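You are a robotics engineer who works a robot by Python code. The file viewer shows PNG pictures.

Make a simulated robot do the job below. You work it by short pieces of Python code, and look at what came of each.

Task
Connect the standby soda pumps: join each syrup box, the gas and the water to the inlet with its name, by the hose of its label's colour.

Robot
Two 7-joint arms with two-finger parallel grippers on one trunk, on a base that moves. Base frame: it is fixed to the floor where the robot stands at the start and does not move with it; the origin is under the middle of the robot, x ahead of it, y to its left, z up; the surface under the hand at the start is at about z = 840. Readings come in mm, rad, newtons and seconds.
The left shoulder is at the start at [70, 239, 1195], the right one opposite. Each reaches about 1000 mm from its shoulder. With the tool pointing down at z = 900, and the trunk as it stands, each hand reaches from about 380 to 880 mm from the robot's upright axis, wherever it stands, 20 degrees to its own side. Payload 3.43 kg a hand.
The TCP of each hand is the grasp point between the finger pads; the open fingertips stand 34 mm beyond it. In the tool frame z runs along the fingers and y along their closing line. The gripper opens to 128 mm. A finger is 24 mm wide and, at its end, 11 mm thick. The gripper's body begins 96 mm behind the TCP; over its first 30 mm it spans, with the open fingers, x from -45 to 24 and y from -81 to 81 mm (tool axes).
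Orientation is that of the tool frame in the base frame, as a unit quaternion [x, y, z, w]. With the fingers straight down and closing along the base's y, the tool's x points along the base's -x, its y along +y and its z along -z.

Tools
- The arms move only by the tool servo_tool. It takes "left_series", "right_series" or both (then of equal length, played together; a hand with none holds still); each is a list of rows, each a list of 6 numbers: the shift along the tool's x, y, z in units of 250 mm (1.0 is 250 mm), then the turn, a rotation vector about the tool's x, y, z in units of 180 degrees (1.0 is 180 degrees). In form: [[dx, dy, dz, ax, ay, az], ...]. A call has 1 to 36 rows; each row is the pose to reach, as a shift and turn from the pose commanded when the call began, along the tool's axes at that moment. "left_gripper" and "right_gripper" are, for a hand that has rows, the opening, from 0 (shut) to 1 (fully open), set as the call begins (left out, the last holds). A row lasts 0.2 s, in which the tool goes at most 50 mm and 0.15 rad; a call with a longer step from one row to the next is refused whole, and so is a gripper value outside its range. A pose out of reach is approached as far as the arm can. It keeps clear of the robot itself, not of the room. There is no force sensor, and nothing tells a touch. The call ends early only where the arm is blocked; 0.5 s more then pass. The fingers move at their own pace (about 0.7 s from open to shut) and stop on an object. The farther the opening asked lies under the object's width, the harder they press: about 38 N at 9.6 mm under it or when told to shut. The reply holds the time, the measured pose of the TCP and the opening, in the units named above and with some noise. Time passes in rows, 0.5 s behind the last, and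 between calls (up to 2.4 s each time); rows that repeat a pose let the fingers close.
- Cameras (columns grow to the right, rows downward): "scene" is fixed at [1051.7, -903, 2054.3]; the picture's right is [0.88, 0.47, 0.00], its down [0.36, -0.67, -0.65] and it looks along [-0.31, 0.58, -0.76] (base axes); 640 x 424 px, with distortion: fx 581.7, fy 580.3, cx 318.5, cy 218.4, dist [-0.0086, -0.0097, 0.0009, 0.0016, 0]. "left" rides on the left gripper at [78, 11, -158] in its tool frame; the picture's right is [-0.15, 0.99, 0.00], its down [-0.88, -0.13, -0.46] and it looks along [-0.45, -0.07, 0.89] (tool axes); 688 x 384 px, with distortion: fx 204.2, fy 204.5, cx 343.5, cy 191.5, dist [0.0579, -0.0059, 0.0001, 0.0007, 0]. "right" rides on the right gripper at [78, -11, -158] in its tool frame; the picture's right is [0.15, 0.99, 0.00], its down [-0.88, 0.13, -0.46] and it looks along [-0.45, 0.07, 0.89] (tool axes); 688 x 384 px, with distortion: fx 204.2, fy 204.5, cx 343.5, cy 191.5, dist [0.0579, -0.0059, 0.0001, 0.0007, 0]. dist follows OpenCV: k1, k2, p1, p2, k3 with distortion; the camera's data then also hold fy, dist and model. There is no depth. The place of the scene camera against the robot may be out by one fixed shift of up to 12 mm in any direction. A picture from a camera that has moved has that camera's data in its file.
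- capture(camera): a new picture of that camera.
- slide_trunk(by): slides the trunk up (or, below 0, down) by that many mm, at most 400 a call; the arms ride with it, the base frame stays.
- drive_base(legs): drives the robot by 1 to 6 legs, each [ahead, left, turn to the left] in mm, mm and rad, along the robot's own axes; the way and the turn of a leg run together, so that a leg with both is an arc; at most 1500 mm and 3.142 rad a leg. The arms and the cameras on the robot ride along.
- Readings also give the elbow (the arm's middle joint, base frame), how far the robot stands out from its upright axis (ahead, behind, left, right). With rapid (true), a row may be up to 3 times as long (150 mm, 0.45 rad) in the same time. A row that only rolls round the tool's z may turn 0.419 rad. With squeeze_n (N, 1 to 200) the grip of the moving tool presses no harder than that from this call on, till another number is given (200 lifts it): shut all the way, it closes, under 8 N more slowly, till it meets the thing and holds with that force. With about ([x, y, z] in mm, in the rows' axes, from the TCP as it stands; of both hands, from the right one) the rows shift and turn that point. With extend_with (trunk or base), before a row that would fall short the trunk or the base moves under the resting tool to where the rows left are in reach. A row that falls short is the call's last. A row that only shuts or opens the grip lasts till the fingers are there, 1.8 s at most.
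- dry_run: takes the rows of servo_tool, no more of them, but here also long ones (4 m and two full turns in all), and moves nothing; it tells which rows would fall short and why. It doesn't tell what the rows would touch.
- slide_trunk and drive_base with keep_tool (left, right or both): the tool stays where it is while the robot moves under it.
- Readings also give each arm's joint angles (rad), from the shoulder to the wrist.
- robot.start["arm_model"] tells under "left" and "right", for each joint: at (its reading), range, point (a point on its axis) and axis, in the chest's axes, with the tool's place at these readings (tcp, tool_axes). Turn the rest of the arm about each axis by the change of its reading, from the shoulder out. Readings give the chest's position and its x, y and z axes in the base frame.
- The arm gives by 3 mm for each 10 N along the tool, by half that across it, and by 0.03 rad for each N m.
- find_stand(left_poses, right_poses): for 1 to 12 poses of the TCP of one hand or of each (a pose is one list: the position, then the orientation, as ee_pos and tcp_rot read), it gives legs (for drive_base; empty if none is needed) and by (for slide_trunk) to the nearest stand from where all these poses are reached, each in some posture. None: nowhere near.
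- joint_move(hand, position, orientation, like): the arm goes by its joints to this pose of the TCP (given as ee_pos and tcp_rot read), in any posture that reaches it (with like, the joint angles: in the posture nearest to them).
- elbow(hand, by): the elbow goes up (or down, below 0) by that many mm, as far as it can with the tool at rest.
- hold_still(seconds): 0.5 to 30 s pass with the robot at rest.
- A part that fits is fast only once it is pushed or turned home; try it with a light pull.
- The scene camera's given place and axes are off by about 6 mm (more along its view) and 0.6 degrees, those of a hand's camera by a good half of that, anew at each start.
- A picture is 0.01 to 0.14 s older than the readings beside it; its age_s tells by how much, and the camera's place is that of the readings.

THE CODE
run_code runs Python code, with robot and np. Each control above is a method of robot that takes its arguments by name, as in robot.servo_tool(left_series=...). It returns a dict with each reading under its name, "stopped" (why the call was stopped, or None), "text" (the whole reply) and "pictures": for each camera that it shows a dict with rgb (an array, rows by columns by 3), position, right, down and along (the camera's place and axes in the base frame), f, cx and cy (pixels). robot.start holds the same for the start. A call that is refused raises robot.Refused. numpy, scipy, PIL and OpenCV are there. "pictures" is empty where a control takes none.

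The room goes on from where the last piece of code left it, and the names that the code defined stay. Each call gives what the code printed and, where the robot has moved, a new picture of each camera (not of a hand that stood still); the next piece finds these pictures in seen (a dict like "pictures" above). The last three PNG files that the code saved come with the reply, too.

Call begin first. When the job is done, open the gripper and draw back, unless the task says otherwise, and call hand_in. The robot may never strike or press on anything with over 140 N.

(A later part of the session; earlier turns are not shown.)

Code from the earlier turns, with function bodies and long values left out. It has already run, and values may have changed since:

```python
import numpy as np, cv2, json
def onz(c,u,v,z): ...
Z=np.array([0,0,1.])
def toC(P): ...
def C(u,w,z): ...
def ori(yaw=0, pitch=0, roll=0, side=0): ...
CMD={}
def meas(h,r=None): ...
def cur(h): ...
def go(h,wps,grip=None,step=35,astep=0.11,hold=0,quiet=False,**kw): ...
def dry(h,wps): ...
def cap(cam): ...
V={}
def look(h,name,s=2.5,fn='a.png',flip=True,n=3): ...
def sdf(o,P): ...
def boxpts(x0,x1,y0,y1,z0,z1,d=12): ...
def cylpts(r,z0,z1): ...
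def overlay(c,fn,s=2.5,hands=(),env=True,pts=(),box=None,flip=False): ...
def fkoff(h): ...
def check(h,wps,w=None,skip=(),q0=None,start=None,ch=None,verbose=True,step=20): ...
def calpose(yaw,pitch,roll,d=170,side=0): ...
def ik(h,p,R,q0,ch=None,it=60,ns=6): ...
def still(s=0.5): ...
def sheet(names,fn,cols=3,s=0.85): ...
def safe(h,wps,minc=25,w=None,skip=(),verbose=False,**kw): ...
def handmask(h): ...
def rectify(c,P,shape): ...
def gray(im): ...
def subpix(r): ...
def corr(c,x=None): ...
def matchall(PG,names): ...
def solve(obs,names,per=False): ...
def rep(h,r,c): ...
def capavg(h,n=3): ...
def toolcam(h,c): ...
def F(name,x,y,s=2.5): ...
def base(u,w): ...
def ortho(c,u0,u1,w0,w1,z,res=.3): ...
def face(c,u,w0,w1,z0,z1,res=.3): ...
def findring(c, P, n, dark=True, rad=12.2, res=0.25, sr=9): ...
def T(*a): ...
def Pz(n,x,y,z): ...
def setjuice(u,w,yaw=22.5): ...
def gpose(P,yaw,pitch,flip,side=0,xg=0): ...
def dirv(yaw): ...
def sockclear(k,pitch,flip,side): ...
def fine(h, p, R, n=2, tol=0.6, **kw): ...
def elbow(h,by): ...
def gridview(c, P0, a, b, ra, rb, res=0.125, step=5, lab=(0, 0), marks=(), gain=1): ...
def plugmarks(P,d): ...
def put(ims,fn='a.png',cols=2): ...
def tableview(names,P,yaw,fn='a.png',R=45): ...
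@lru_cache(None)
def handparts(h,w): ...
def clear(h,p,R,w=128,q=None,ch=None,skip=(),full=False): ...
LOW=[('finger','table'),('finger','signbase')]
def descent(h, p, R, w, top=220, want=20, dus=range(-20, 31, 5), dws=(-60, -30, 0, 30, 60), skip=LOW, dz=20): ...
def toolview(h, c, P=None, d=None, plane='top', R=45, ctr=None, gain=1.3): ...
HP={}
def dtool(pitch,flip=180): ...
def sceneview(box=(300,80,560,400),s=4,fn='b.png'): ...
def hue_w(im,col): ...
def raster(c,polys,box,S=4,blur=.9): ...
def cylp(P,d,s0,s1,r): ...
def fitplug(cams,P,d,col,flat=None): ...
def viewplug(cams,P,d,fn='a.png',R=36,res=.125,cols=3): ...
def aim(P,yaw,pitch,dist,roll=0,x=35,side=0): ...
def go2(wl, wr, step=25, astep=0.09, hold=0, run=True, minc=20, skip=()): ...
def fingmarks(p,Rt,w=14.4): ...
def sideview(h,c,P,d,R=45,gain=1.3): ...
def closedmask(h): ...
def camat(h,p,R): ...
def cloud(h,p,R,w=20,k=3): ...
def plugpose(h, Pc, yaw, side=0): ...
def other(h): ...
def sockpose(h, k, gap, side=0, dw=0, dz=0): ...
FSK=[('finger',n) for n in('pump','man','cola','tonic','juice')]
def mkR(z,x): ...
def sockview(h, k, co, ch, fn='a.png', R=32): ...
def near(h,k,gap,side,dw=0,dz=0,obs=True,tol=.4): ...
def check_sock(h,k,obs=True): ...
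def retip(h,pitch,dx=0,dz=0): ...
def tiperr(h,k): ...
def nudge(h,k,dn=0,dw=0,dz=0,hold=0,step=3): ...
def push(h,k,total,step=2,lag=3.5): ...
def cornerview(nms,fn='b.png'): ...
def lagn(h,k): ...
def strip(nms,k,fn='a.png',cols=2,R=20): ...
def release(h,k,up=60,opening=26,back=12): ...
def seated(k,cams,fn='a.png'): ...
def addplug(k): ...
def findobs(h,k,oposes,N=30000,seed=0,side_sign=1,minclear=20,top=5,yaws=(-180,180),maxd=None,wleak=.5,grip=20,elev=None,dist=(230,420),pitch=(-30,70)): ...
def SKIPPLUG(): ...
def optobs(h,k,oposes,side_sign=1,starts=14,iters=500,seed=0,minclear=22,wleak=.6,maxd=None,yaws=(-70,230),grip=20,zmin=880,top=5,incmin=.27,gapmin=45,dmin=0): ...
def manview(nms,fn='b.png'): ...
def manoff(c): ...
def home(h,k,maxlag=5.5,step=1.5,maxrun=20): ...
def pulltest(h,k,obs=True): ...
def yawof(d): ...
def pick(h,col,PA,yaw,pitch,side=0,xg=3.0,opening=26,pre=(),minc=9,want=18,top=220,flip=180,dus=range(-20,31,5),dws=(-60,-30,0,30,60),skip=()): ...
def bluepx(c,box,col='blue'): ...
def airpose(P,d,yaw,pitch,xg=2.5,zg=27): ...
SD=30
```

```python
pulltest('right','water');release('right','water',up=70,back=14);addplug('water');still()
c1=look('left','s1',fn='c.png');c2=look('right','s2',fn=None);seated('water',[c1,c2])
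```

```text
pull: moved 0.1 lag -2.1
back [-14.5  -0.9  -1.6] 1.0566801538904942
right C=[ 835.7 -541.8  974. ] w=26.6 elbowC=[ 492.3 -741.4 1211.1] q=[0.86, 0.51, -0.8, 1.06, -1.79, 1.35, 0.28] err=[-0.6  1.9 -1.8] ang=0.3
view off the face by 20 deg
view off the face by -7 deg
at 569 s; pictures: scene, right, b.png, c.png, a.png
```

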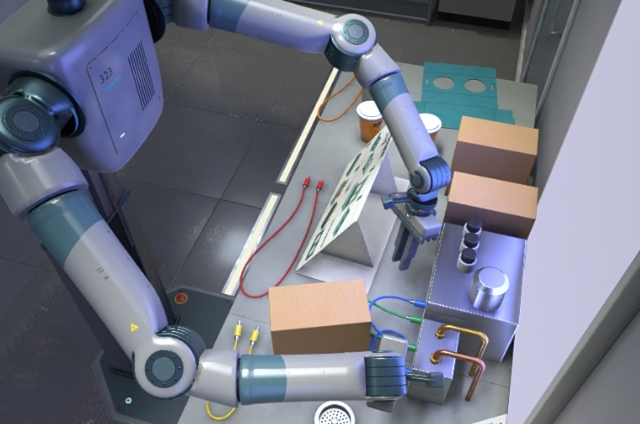

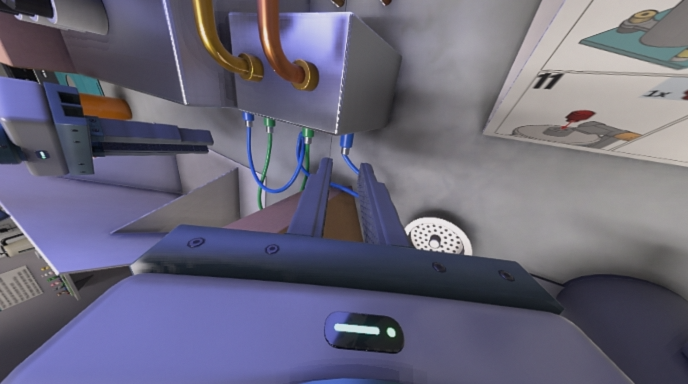

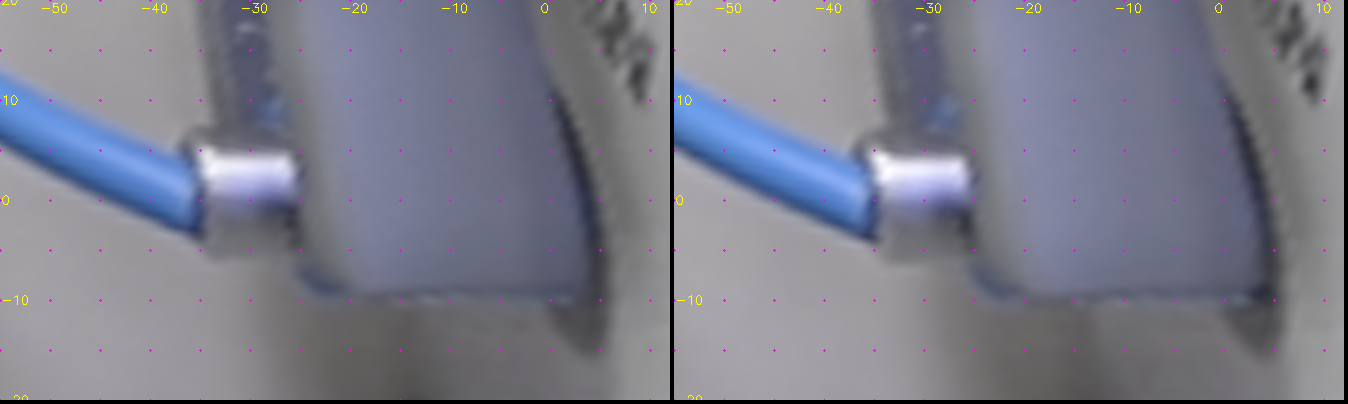

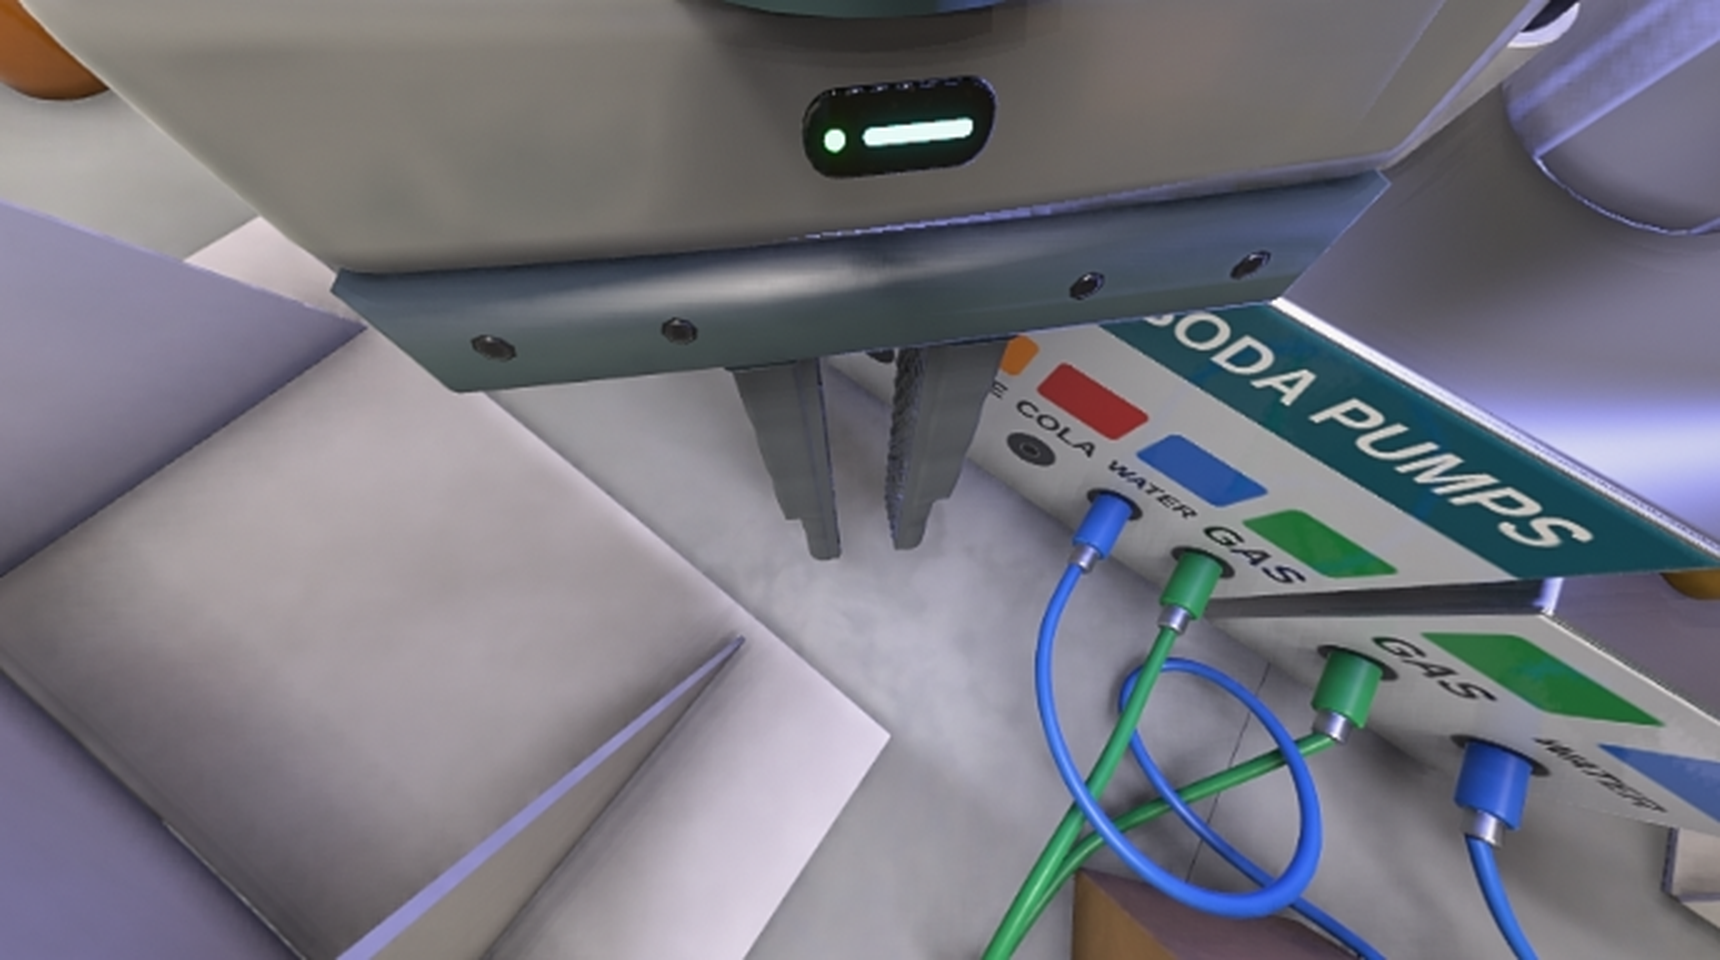

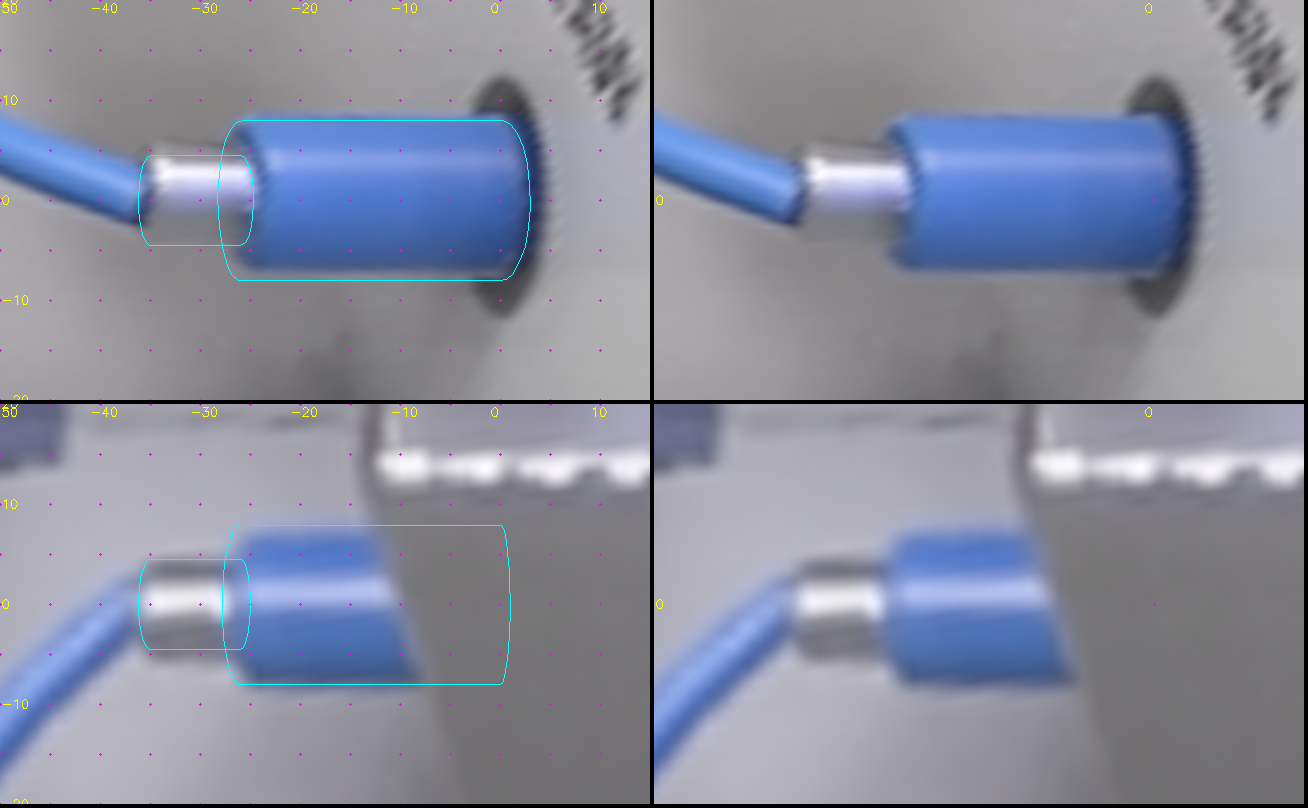

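```python
p,R=cur('right')
safe('right',[(p+C(0,-25,90),R),(C(825,-600,1200),ori(0,8,180,15)),(C(720,-800,1330),ori(0,10,180))],minc=20,grip=44/128)
p,R=cur('left')
safe('left',[(p+C(5,0,150),R),(p+C(5,0,300),R)],minc=18)
lw=[(C(680,-300,1260),ori(150,10,180)),(C(500,-440,1200),ori(90,10,180)),(C(460,-490,1080),ori(90,10,180))]
check('left',lw);dry('left',lw)
safe('left',lw,grip=26/128);still();look('left','y1');
```

```text
right C=[ 720.7 -795.9 1333.1] w=44.3 elbowC=[ 397.4 -929.3 1426.9] q=[1.39, 1.12, -0.98, 1.72, -1.7, 1.85, 0.53] err=[0.7 4.1 3.1] ang=0.4
left C=[ 804.  -222.7 1240.1] w=20.4 elbowC=[ 579.7   56.7 1533.7] q=[1.81, 0.38, -1.94, 1.32, 2.07, -1.29, 1.54] err=[ 0.  -0.7  2.1] ang=0.4
   [ 680. -300. 1260.] (83.9, 'finger', 'sign') ikerr 0.000 [1.85, 0.24, -1.84, 1.61, 1.96, -1.49, 0.76]
   [ 500. -440. 1200.] (85.4, 'finger', 'sign') ikerr 0.000 [1.78, -0.14, -1.78, 1.89, 1.76, -1.44, 0.4]
   [ 460. -490. 1080.] (64.9, 'finger', 'juice') ikerr 0.000 [1.5, -0.29, -1.88, 1.76, 1.53, -1.45, 0.49]
every row is in reach
left C=[ 460.2 -491.2 1082.3] w=26.4 elbowC=[ 579.9 -241.  1441.9] q=[1.6, -0.32, -1.95, 1.76, 1.6, -1.34, 0.49] err=[ 0.2 -1.2  2.3] ang=0.3
at 582 s; pictures: scene, right, left, a.png
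```

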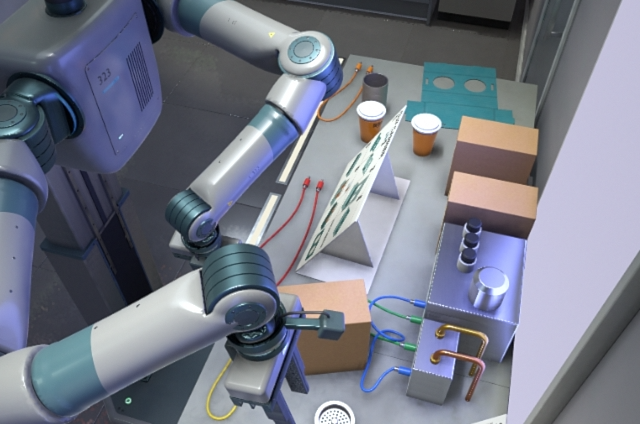

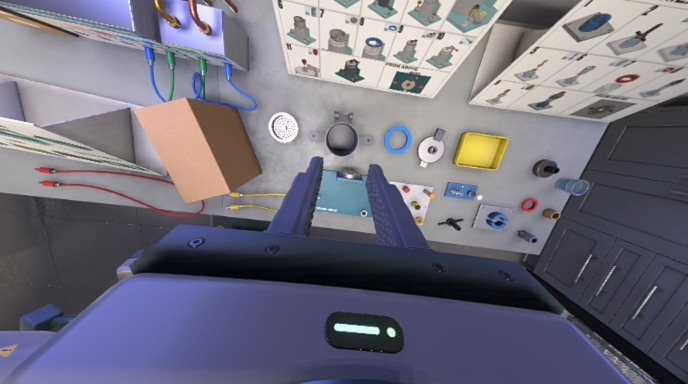

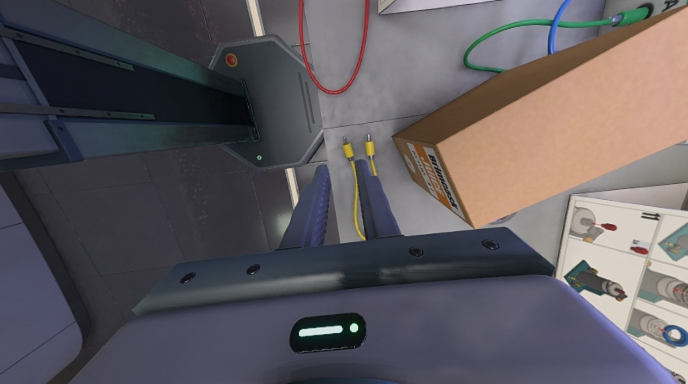

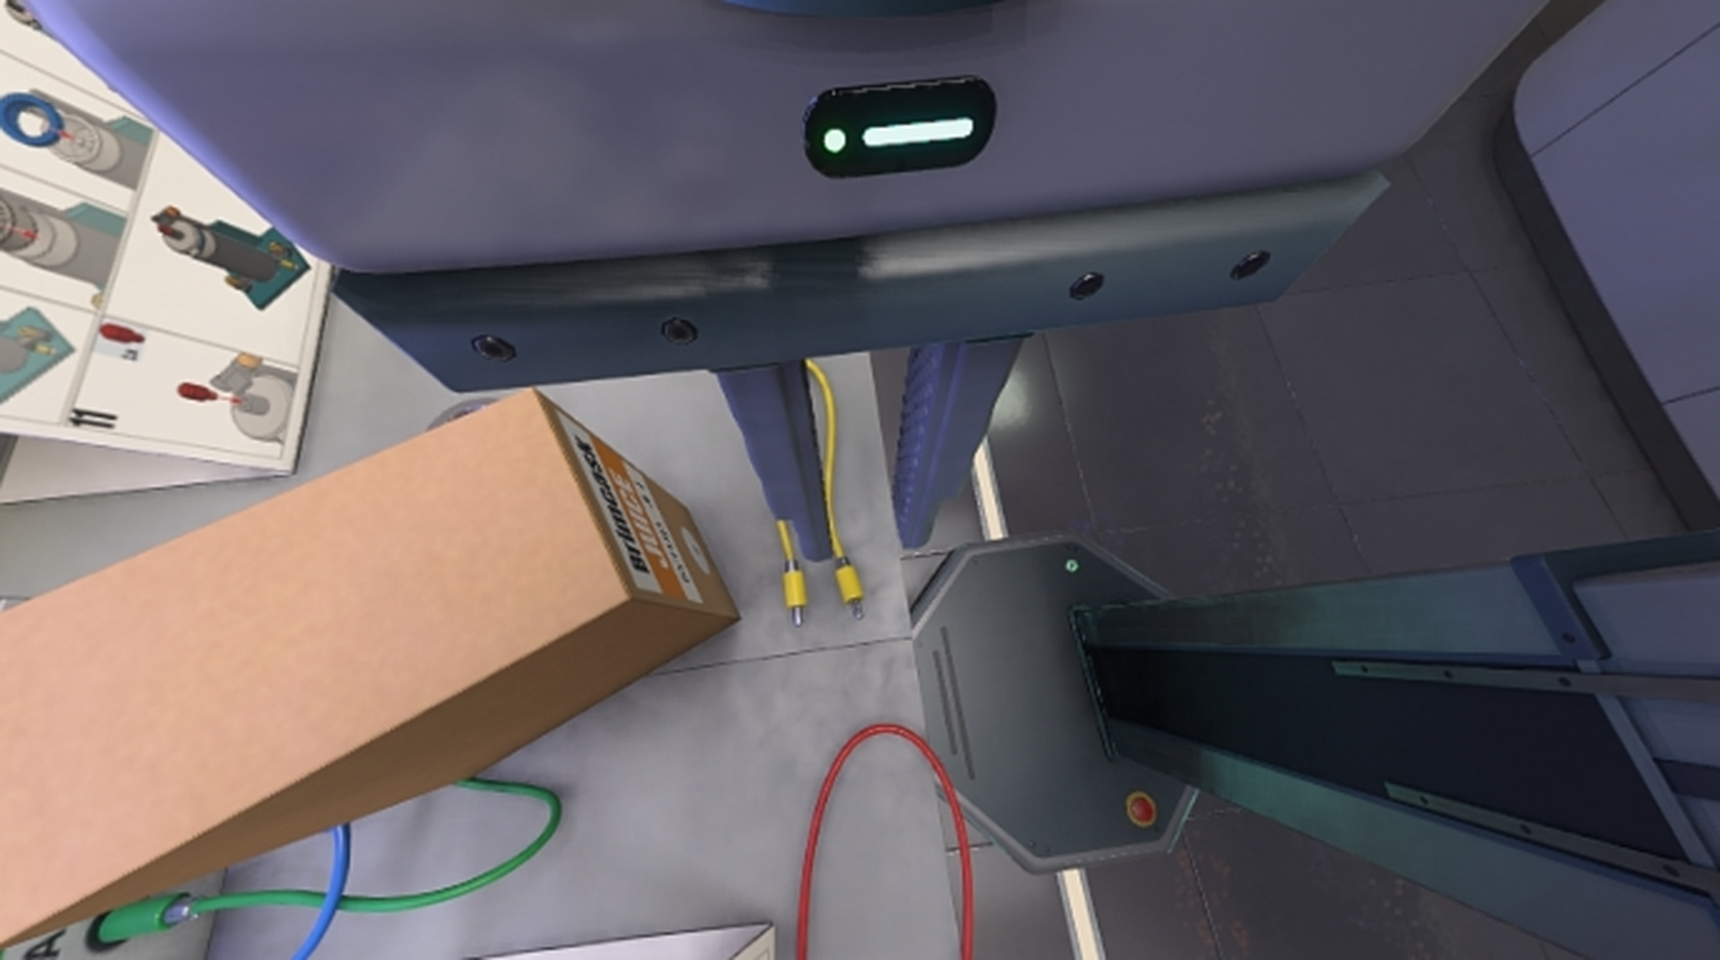

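```python
PA=onz(*F('y1',849,583),848);PB=onz(*F('y1',794,587),848)
PA,dA=fitplug([V['y1']],PA,dirv(97),'yellow',flat=True);PB,dB=fitplug([V['y1']],PB,dirv(88),'yellow',flat=True)
print(toC(PA),yawof(dA),toC(PB),yawof(dB))
tableview(['y1'],PA,yawof(dA),R=50)
overlay(V['y1'],'b.png',flip=True)
for side in(0,-4,-6,4):
    print(side,clear('left',*gpose(PA,yawof(dA),12,180,side,3),26,skip=LOW,full=True))
old=HP['left']
for pit in(8,10,12,14):
    HP['left']=[np.array([3,0,29]),dtool(pit)]
    print(pit,[[clear('left',*sockpose('left','tonic',g_,s_),16,skip=FSK+SKIPPLUG()) for g_ in(15,-15)] for s_ in(0,-10)])
for pit in(12,14,16,18):
    HP['right']=[np.array([3,0,27]),dtool(pit)]
    print(pit,[[clear('right',*sockpose('right','iT',g_,s_),16,skip=FSK+SKIPPLUG()) for g_ in(15,-15)] for s_ in(0,10)])
```

```text
[ 467.4 -483.4  848. ] 100.71057559227194 [ 509.8 -485.2  848. ] 92.96014334426964
0 [(21.2, 'body', 'juice'), (55.9, 'flange', 'juice'), (56.2, 'finger', 'juice'), (61.1, 'wrist', 'juice')]
-4 [(30.2, 'body', 'juice'), (58.5, 'finger', 'juice'), (67.7, 'flange', 'juice'), (74.3, 'body', 'table')]
-6 [(34.8, 'body', 'juice'), (59.5, 'finger', 'juice'), (61.8, 'cam', 'juice'), (63.4, 'flange', 'juice')]
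4 [(11.3, 'body', 'juice'), (43.5, 'flange', 'juice'), (45.9, 'wrist', 'juice'), (49.5, 'finger', 'juice')]
8 [[(33.3, 'cam', 'tonic'), (8.6, 'body', 'tonic')], [(26.9, 'cam', 'tonic'), (8.6, 'body', 'tonic')]]
10 [[(35.6, 'wrist', 'sign'), (13.0, 'body', 'tonic')], [(29.4, 'cam', 'tonic'), (13.0, 'body', 'tonic')]]
12 [[(27.1, 'wrist', 'sign'), (17.4, 'body', 'tonic')], [(22.4, 'wrist', 'sign'), (17.4, 'body', 'tonic')]]
14 [[(18.7, 'wrist', 'sign'), (21.8, 'body', 'tonic')], [(13.9, 'wrist', 'sign'), (21.8, 'body', 'tonic')]]
12 [[(34.3, 'wrist', 'sign'), (14.5, 'body', 'tonic')], [(35.0, 'wrist', 'sign'), (16.7, 'body', 'pump')]]
14 [[(25.6, 'wrist', 'sign'), (18.8, 'body', 'tonic')], [(26.2, 'wrist', 'sign'), (21.1, 'body', 'pump')]]
16 [[(16.9, 'wrist', 'sign'), (23.2, 'body', 'tonic')], [(17.3, 'wrist', 'sign'), (25.4, 'body', 'pump')]]
18 [[(8.2, 'wrist', 'sign'), (27.5, 'body', 'tonic')], [(8.4, 'wrist', 'sign'), (29.8, 'body', 'pump')]]
at 582 s; pictures: a.png, b.png
```

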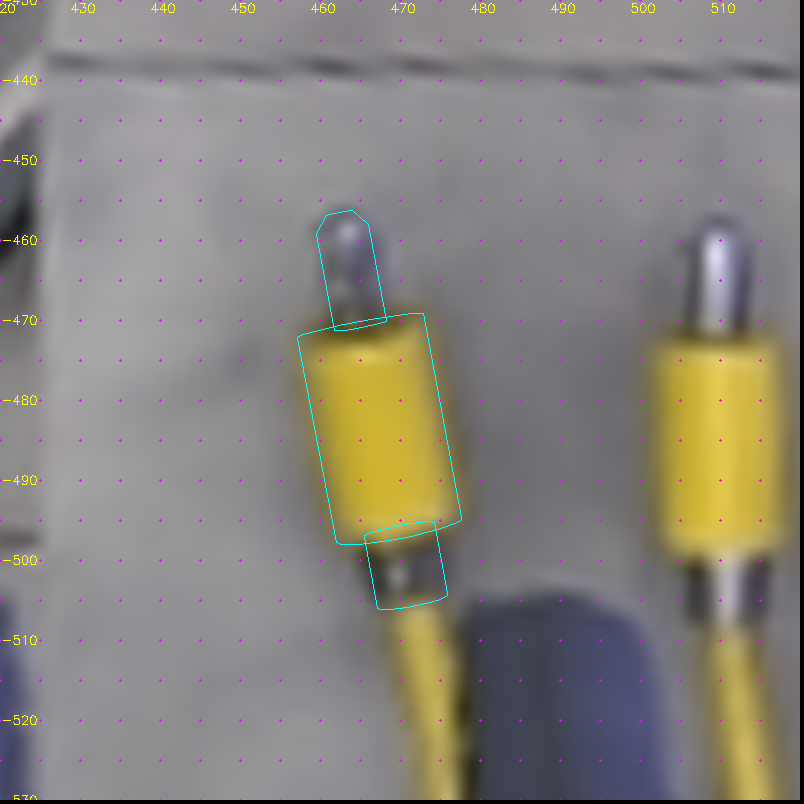

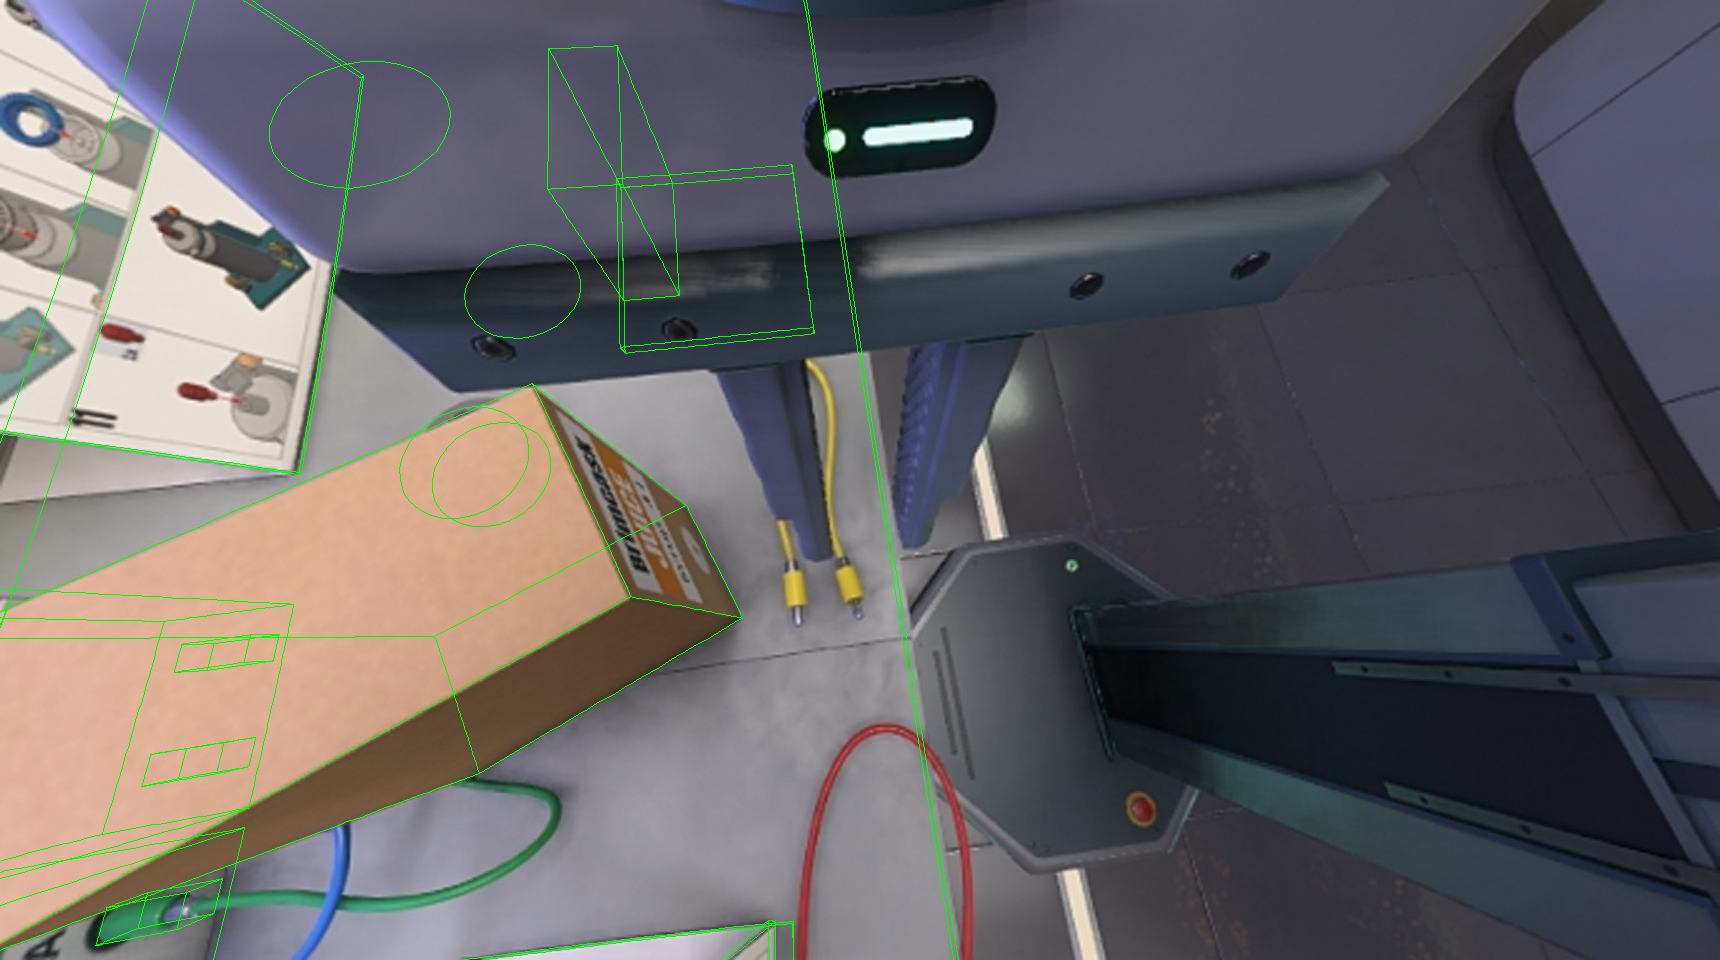

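```python
wp=pick('left','yellow',PA,99.5,12,side=-1.5,top=200,dus=range(-20,11,5))
```

```text
left C=[ 468.2 -491.5 1073.9] w=26.4 elbowC=[ 576.4 -240.4 1425.1] q=[1.54, -0.32, -1.94, 1.71, 1.59, -1.4, 0.61] err=[-0.   0.8 -1.8] ang=0.3
left C=[ 469.3 -490.9  901. ] w=26.4 elbowC=[ 534.  -229.3 1251.6] q=[1.1, -0.29, -2.0, 1.43, 1.22, -1.45, 0.46] err=[1.1 1.5 0.3] ang=0.4
refit [ 0.  -0.2  0. ] 0.9711858774911377
left C=[ 466.  -490.5  876.8] w=26.4 elbowC=[ 523.4 -233.6 1236.4] q=[1.06, -0.3, -2.02, 1.37, 1.19, -1.42, 0.44] err=[-2.3  2.5  1.1] ang=0.2
left C=[ 466.  -490.9  876.7] w=14.7 elbowC=[ 523.4 -233.6 1236.4] q=[1.06, -0.3, -2.02, 1.37, 1.19, -1.42, 0.43] err=[-2.4  2.1  1. ] ang=0.4
[array([ 1.4,  0. , 29.7]), array([1. , 0. , 0.2])]
at 589 s; pictures: scene, left, a.png
```

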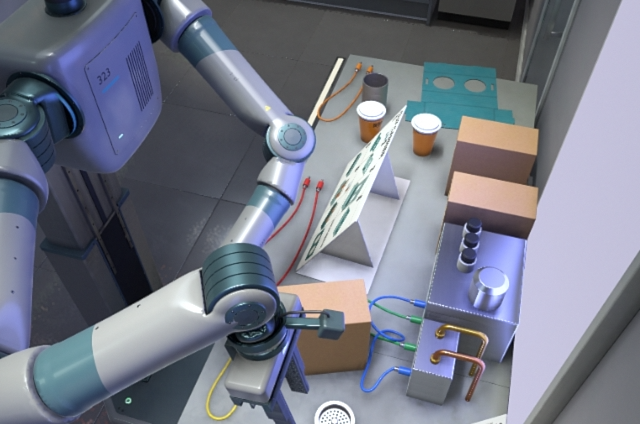

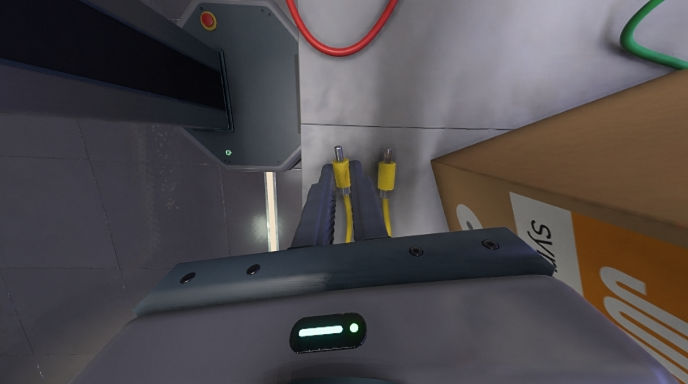

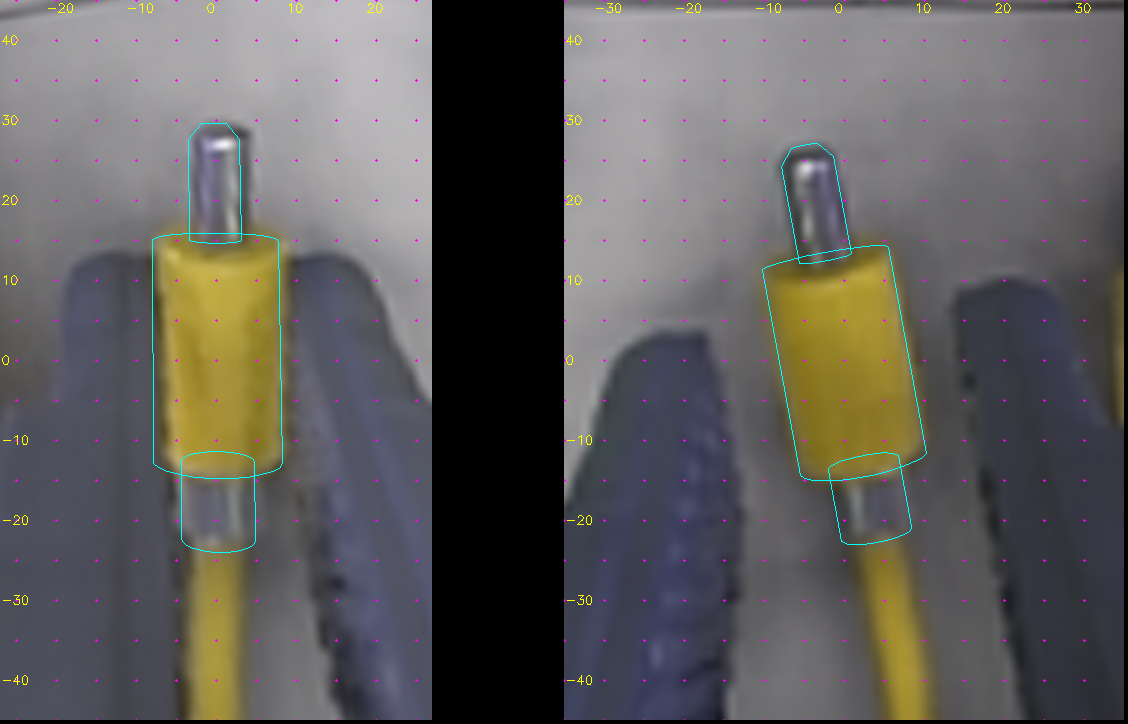

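```python
g=cur('left');go('left',g,grip=22/128,hold=2,quiet=True)
pm,Rm=meas('left');CMD.pop('left');g2=(pm-2.2*dirv(99.5)-.6*Z+C(.8,0,0),Rm);go('left',g2,hold=1)
still();c=look('left','pk',fn=None);P2,d2=fitplug([c],PA,dA,'yellow',flat=True);p,R=c['tcp'];print(R.T@(P2-p))
go('left',g2,grip=0,hold=3);still();c=look('left','pk2',fn=None);p,R=c['tcp']
HP['left']=[R.T@(P2-p)*[1,0,1],dtool(12)];print(HP['left']);put([toolview('left',c,*HP['left'])])
```

```text
left C=[ 468.5 -492.1  875.7] w=22.5 elbowC=[ 523.9 -232.4 1237.1] q=[1.06, -0.3, -2.02, 1.35, 1.2, -1.43, 0.42] err=[-0.9  2.   0.5] ang=0.3
[ 2.1 -2.8 29.8]
left C=[ 467.9 -492.8  875.5] w=14.4 elbowC=[ 524.4 -234.7 1239. ] q=[1.06, -0.3, -2.02, 1.35, 1.19, -1.43, 0.42] err=[-1.4  1.3  0.3] ang=0.5
[array([ 3.5, -0. , 29.5]), array([1. , 0. , 0.2])]
at 593 s; pictures: scene, a.png
```

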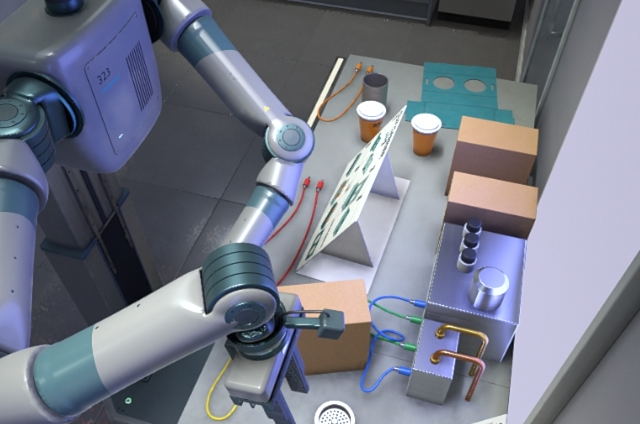

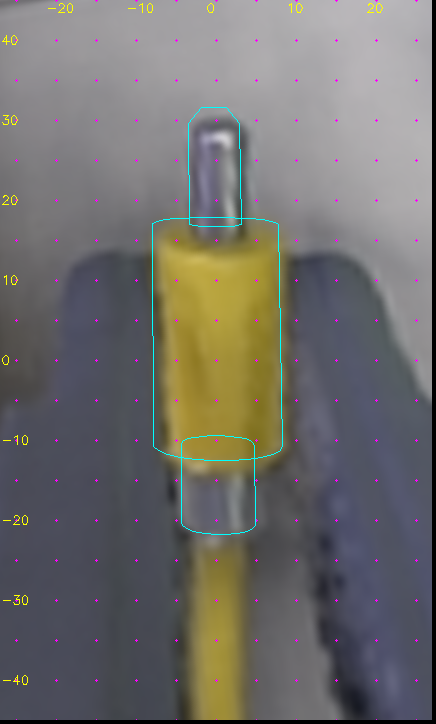

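```python
HP['left'][0][0]=2.2
CMD.pop('left',None);p,R=meas('left')
safe('left',[(p+C(-3,0,30),R),(p+C(-5,0,220),R)],minc=15,skip=LOW,step=20)
w1=[(C(475,-500,1250),ori(95,22,180)),(C(500,-480,1430),ori(80,35,180)),(C(560,-400,1620),ori(65,52,180)),(C(670,-260,1710),ori(50,66,180))]
check('left',w1);dry('left',w1)
safe('left',w1[:2],step=20,astep=.06);sceneview((100,100,500,424),2.8);look('left','l1');
```

```text
left C=[ 461.8 -493.5 1093.4] w=14.4 elbowC=[ 577.6 -225.7 1354.1] q=[1.36, -0.28, -1.73, 1.73, 1.45, -1.7, 0.62] err=[-1.2 -0.8 -2.1] ang=0.2
   [ 475. -500. 1250.] (67.8, 'finger', 'juice') ikerr 0.000 [1.75, -0.37, -1.65, 1.59, 1.91, -1.77, 0.45]
   [ 500. -480. 1430.] (165.8, 'finger', 'juice') ikerr 0.023 [2.2, -0.38, -1.62, 1.42, 2.18, -1.99, -0.03]
   [ 560. -400. 1620.] (307.9, 'upper', 'sign') ikerr 0.015 [2.76, -0.36, -2.03, 1.29, 2.26, -1.98, -0.92]
   [ 670. -260. 1710.] (357.9, 'finger', 'wall') ikerr 0.000 [2.8, -0.08, -2.15, 1.5, 1.8, -1.78, -1.27]
left hand would fall short: row 2, 3, 4 (row 2: the arm would meet the robot's body; short by 31.0 mm and 0.052 rad; another posture of the arm reaches the last pose; with extend_with the robot looks for a place from which the rows are in reach)
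NOT RUN (67.8, 'finger', 'juice') 0.022755082595385976 [2.2, -0.38, -1.62, 1.42, 2.18, -1.99, -0.03]
at 596 s; pictures: scene, left, b.png, a.png
```

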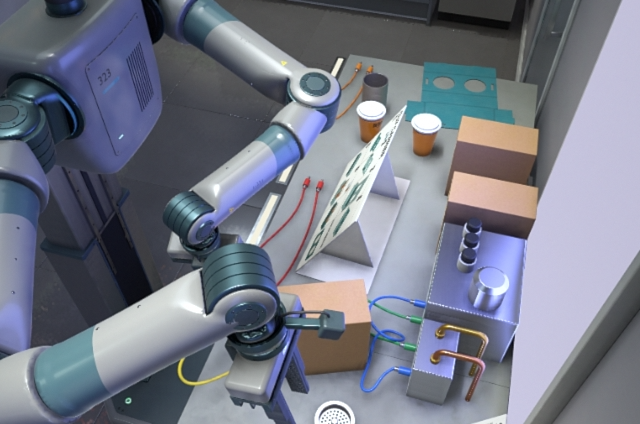

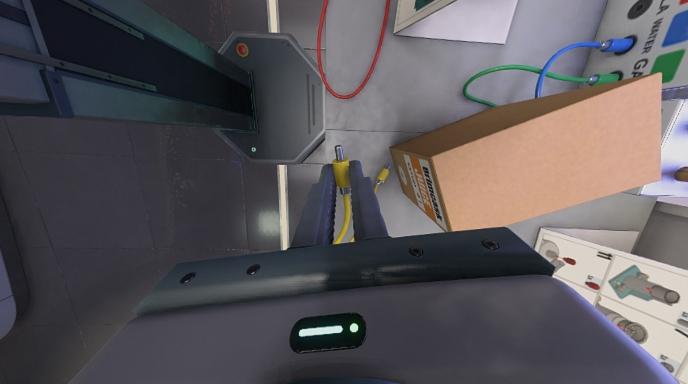

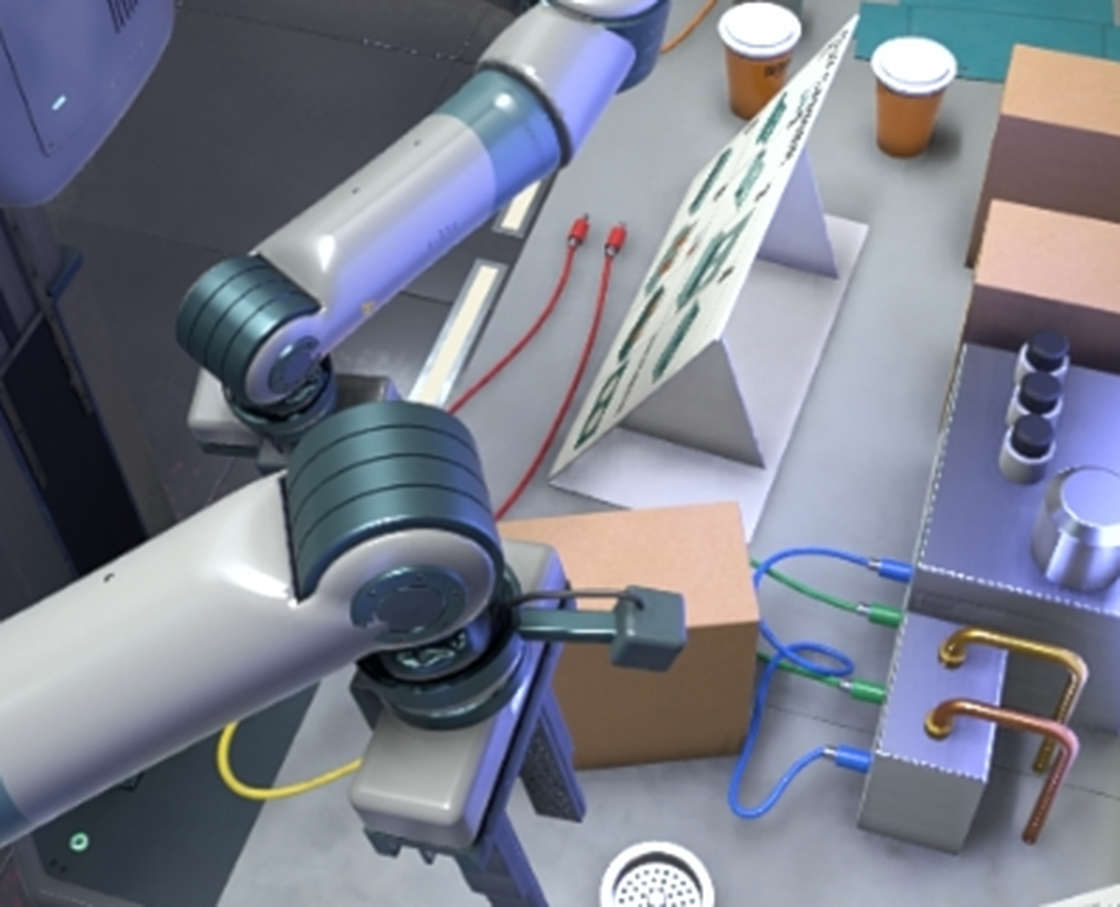

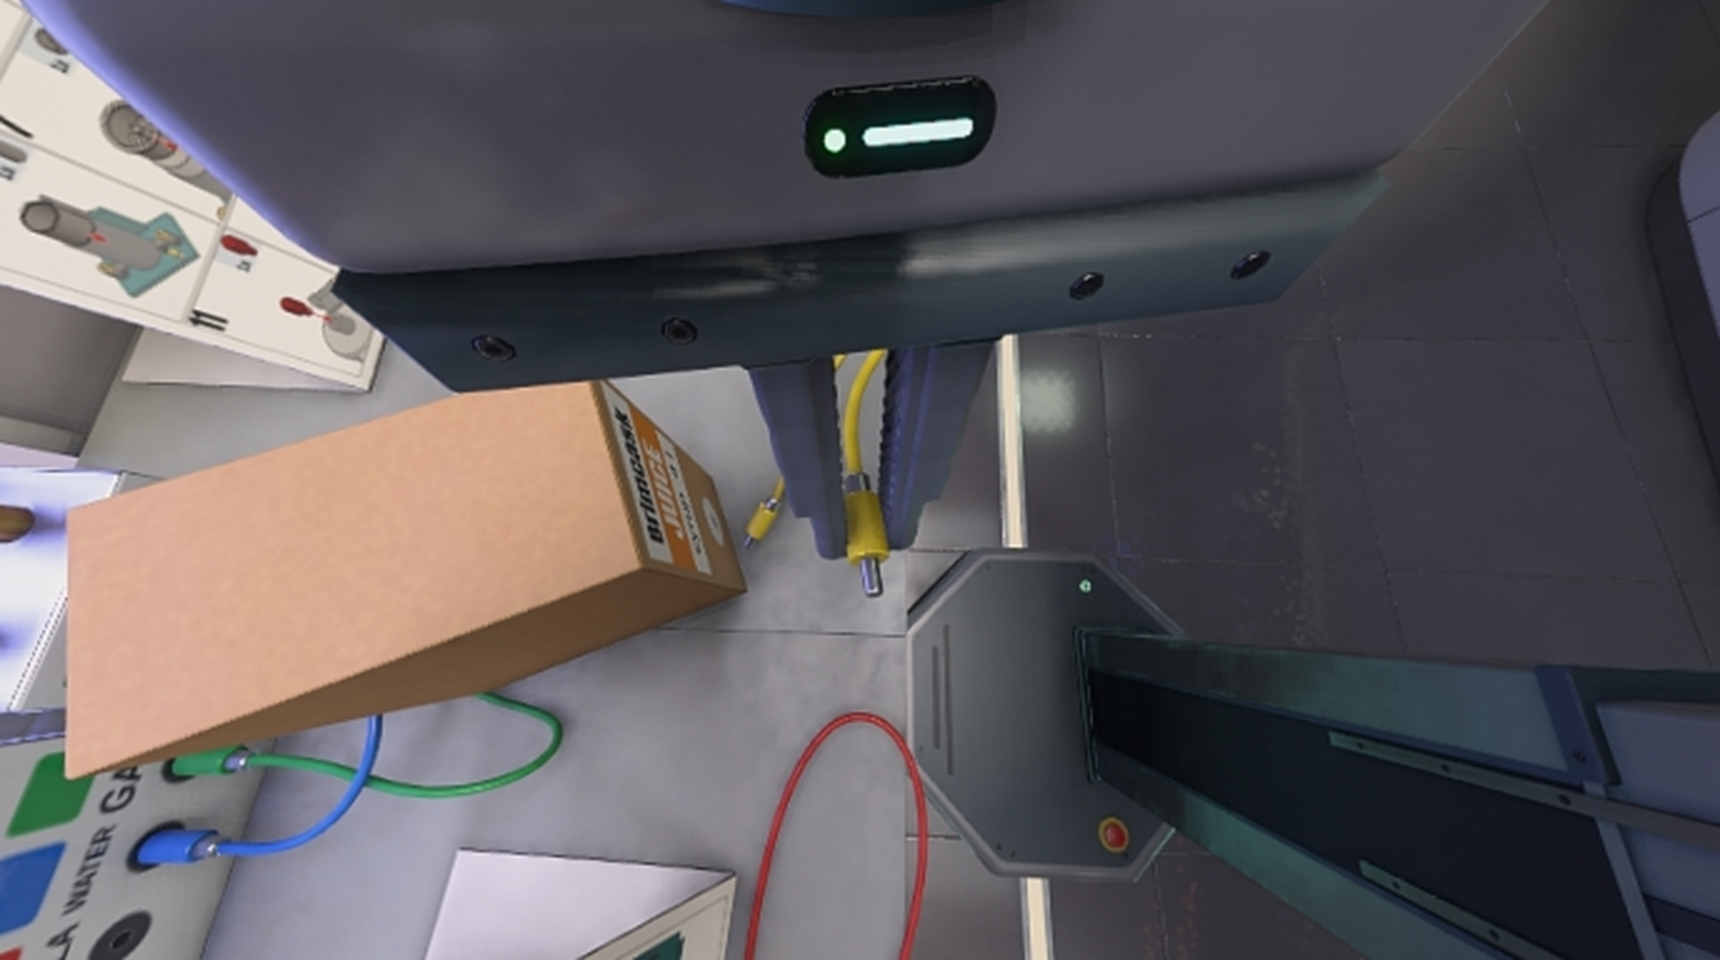

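```python
w1=[(C(490,-465,1250),ori(70,15,180)),(C(525,-410,1430),ori(45,25,180)),(C(580,-330,1620),ori(35,45,180)),(C(670,-260,1720),ori(40,66,180))]
check('left',w1);r=dry('left',w1)
if 'every row' in r['text']:
    safe('left',w1,step=20,astep=.06);still(8)
cs=sceneview((200,0,640,424),2.6);look('left','l1');
```

```text
[ 490. -465. 1250.] (63.1, 'finger', 'juice') ikerr 0.000 [1.73, -0.23, -1.6, 1.83, 1.74, -1.73, 0.12]
   [ 525. -410. 1430.] (160.4, 'finger', 'juice') ikerr 0.000 [2.21, -0.1, -1.57, 1.84, 1.98, -1.74, -0.49]
   [ 580. -330. 1620.] (313.3, 'upper', 'sign') ikerr 0.000 [2.68, 0.04, -1.78, 1.73, 1.98, -1.74, -1.09]
   [ 670. -260. 1720.] (359.9, 'finger', 'wall') ikerr 0.000 [2.76, 0.04, -2.0, 1.6, 1.67, -1.77, -1.31]
every row is in reach
left C=[ 668.  -257.1 1716.3] w=14.4 elbowC=[ 373.2  -78.3 1827.8] q=[2.7, 0.07, -1.92, 1.62, 1.62, -1.85, -1.28] err=[-2.   2.9 -3.7] ang=0.7
at 614 s; pictures: scene, left, b.png, a.png
```

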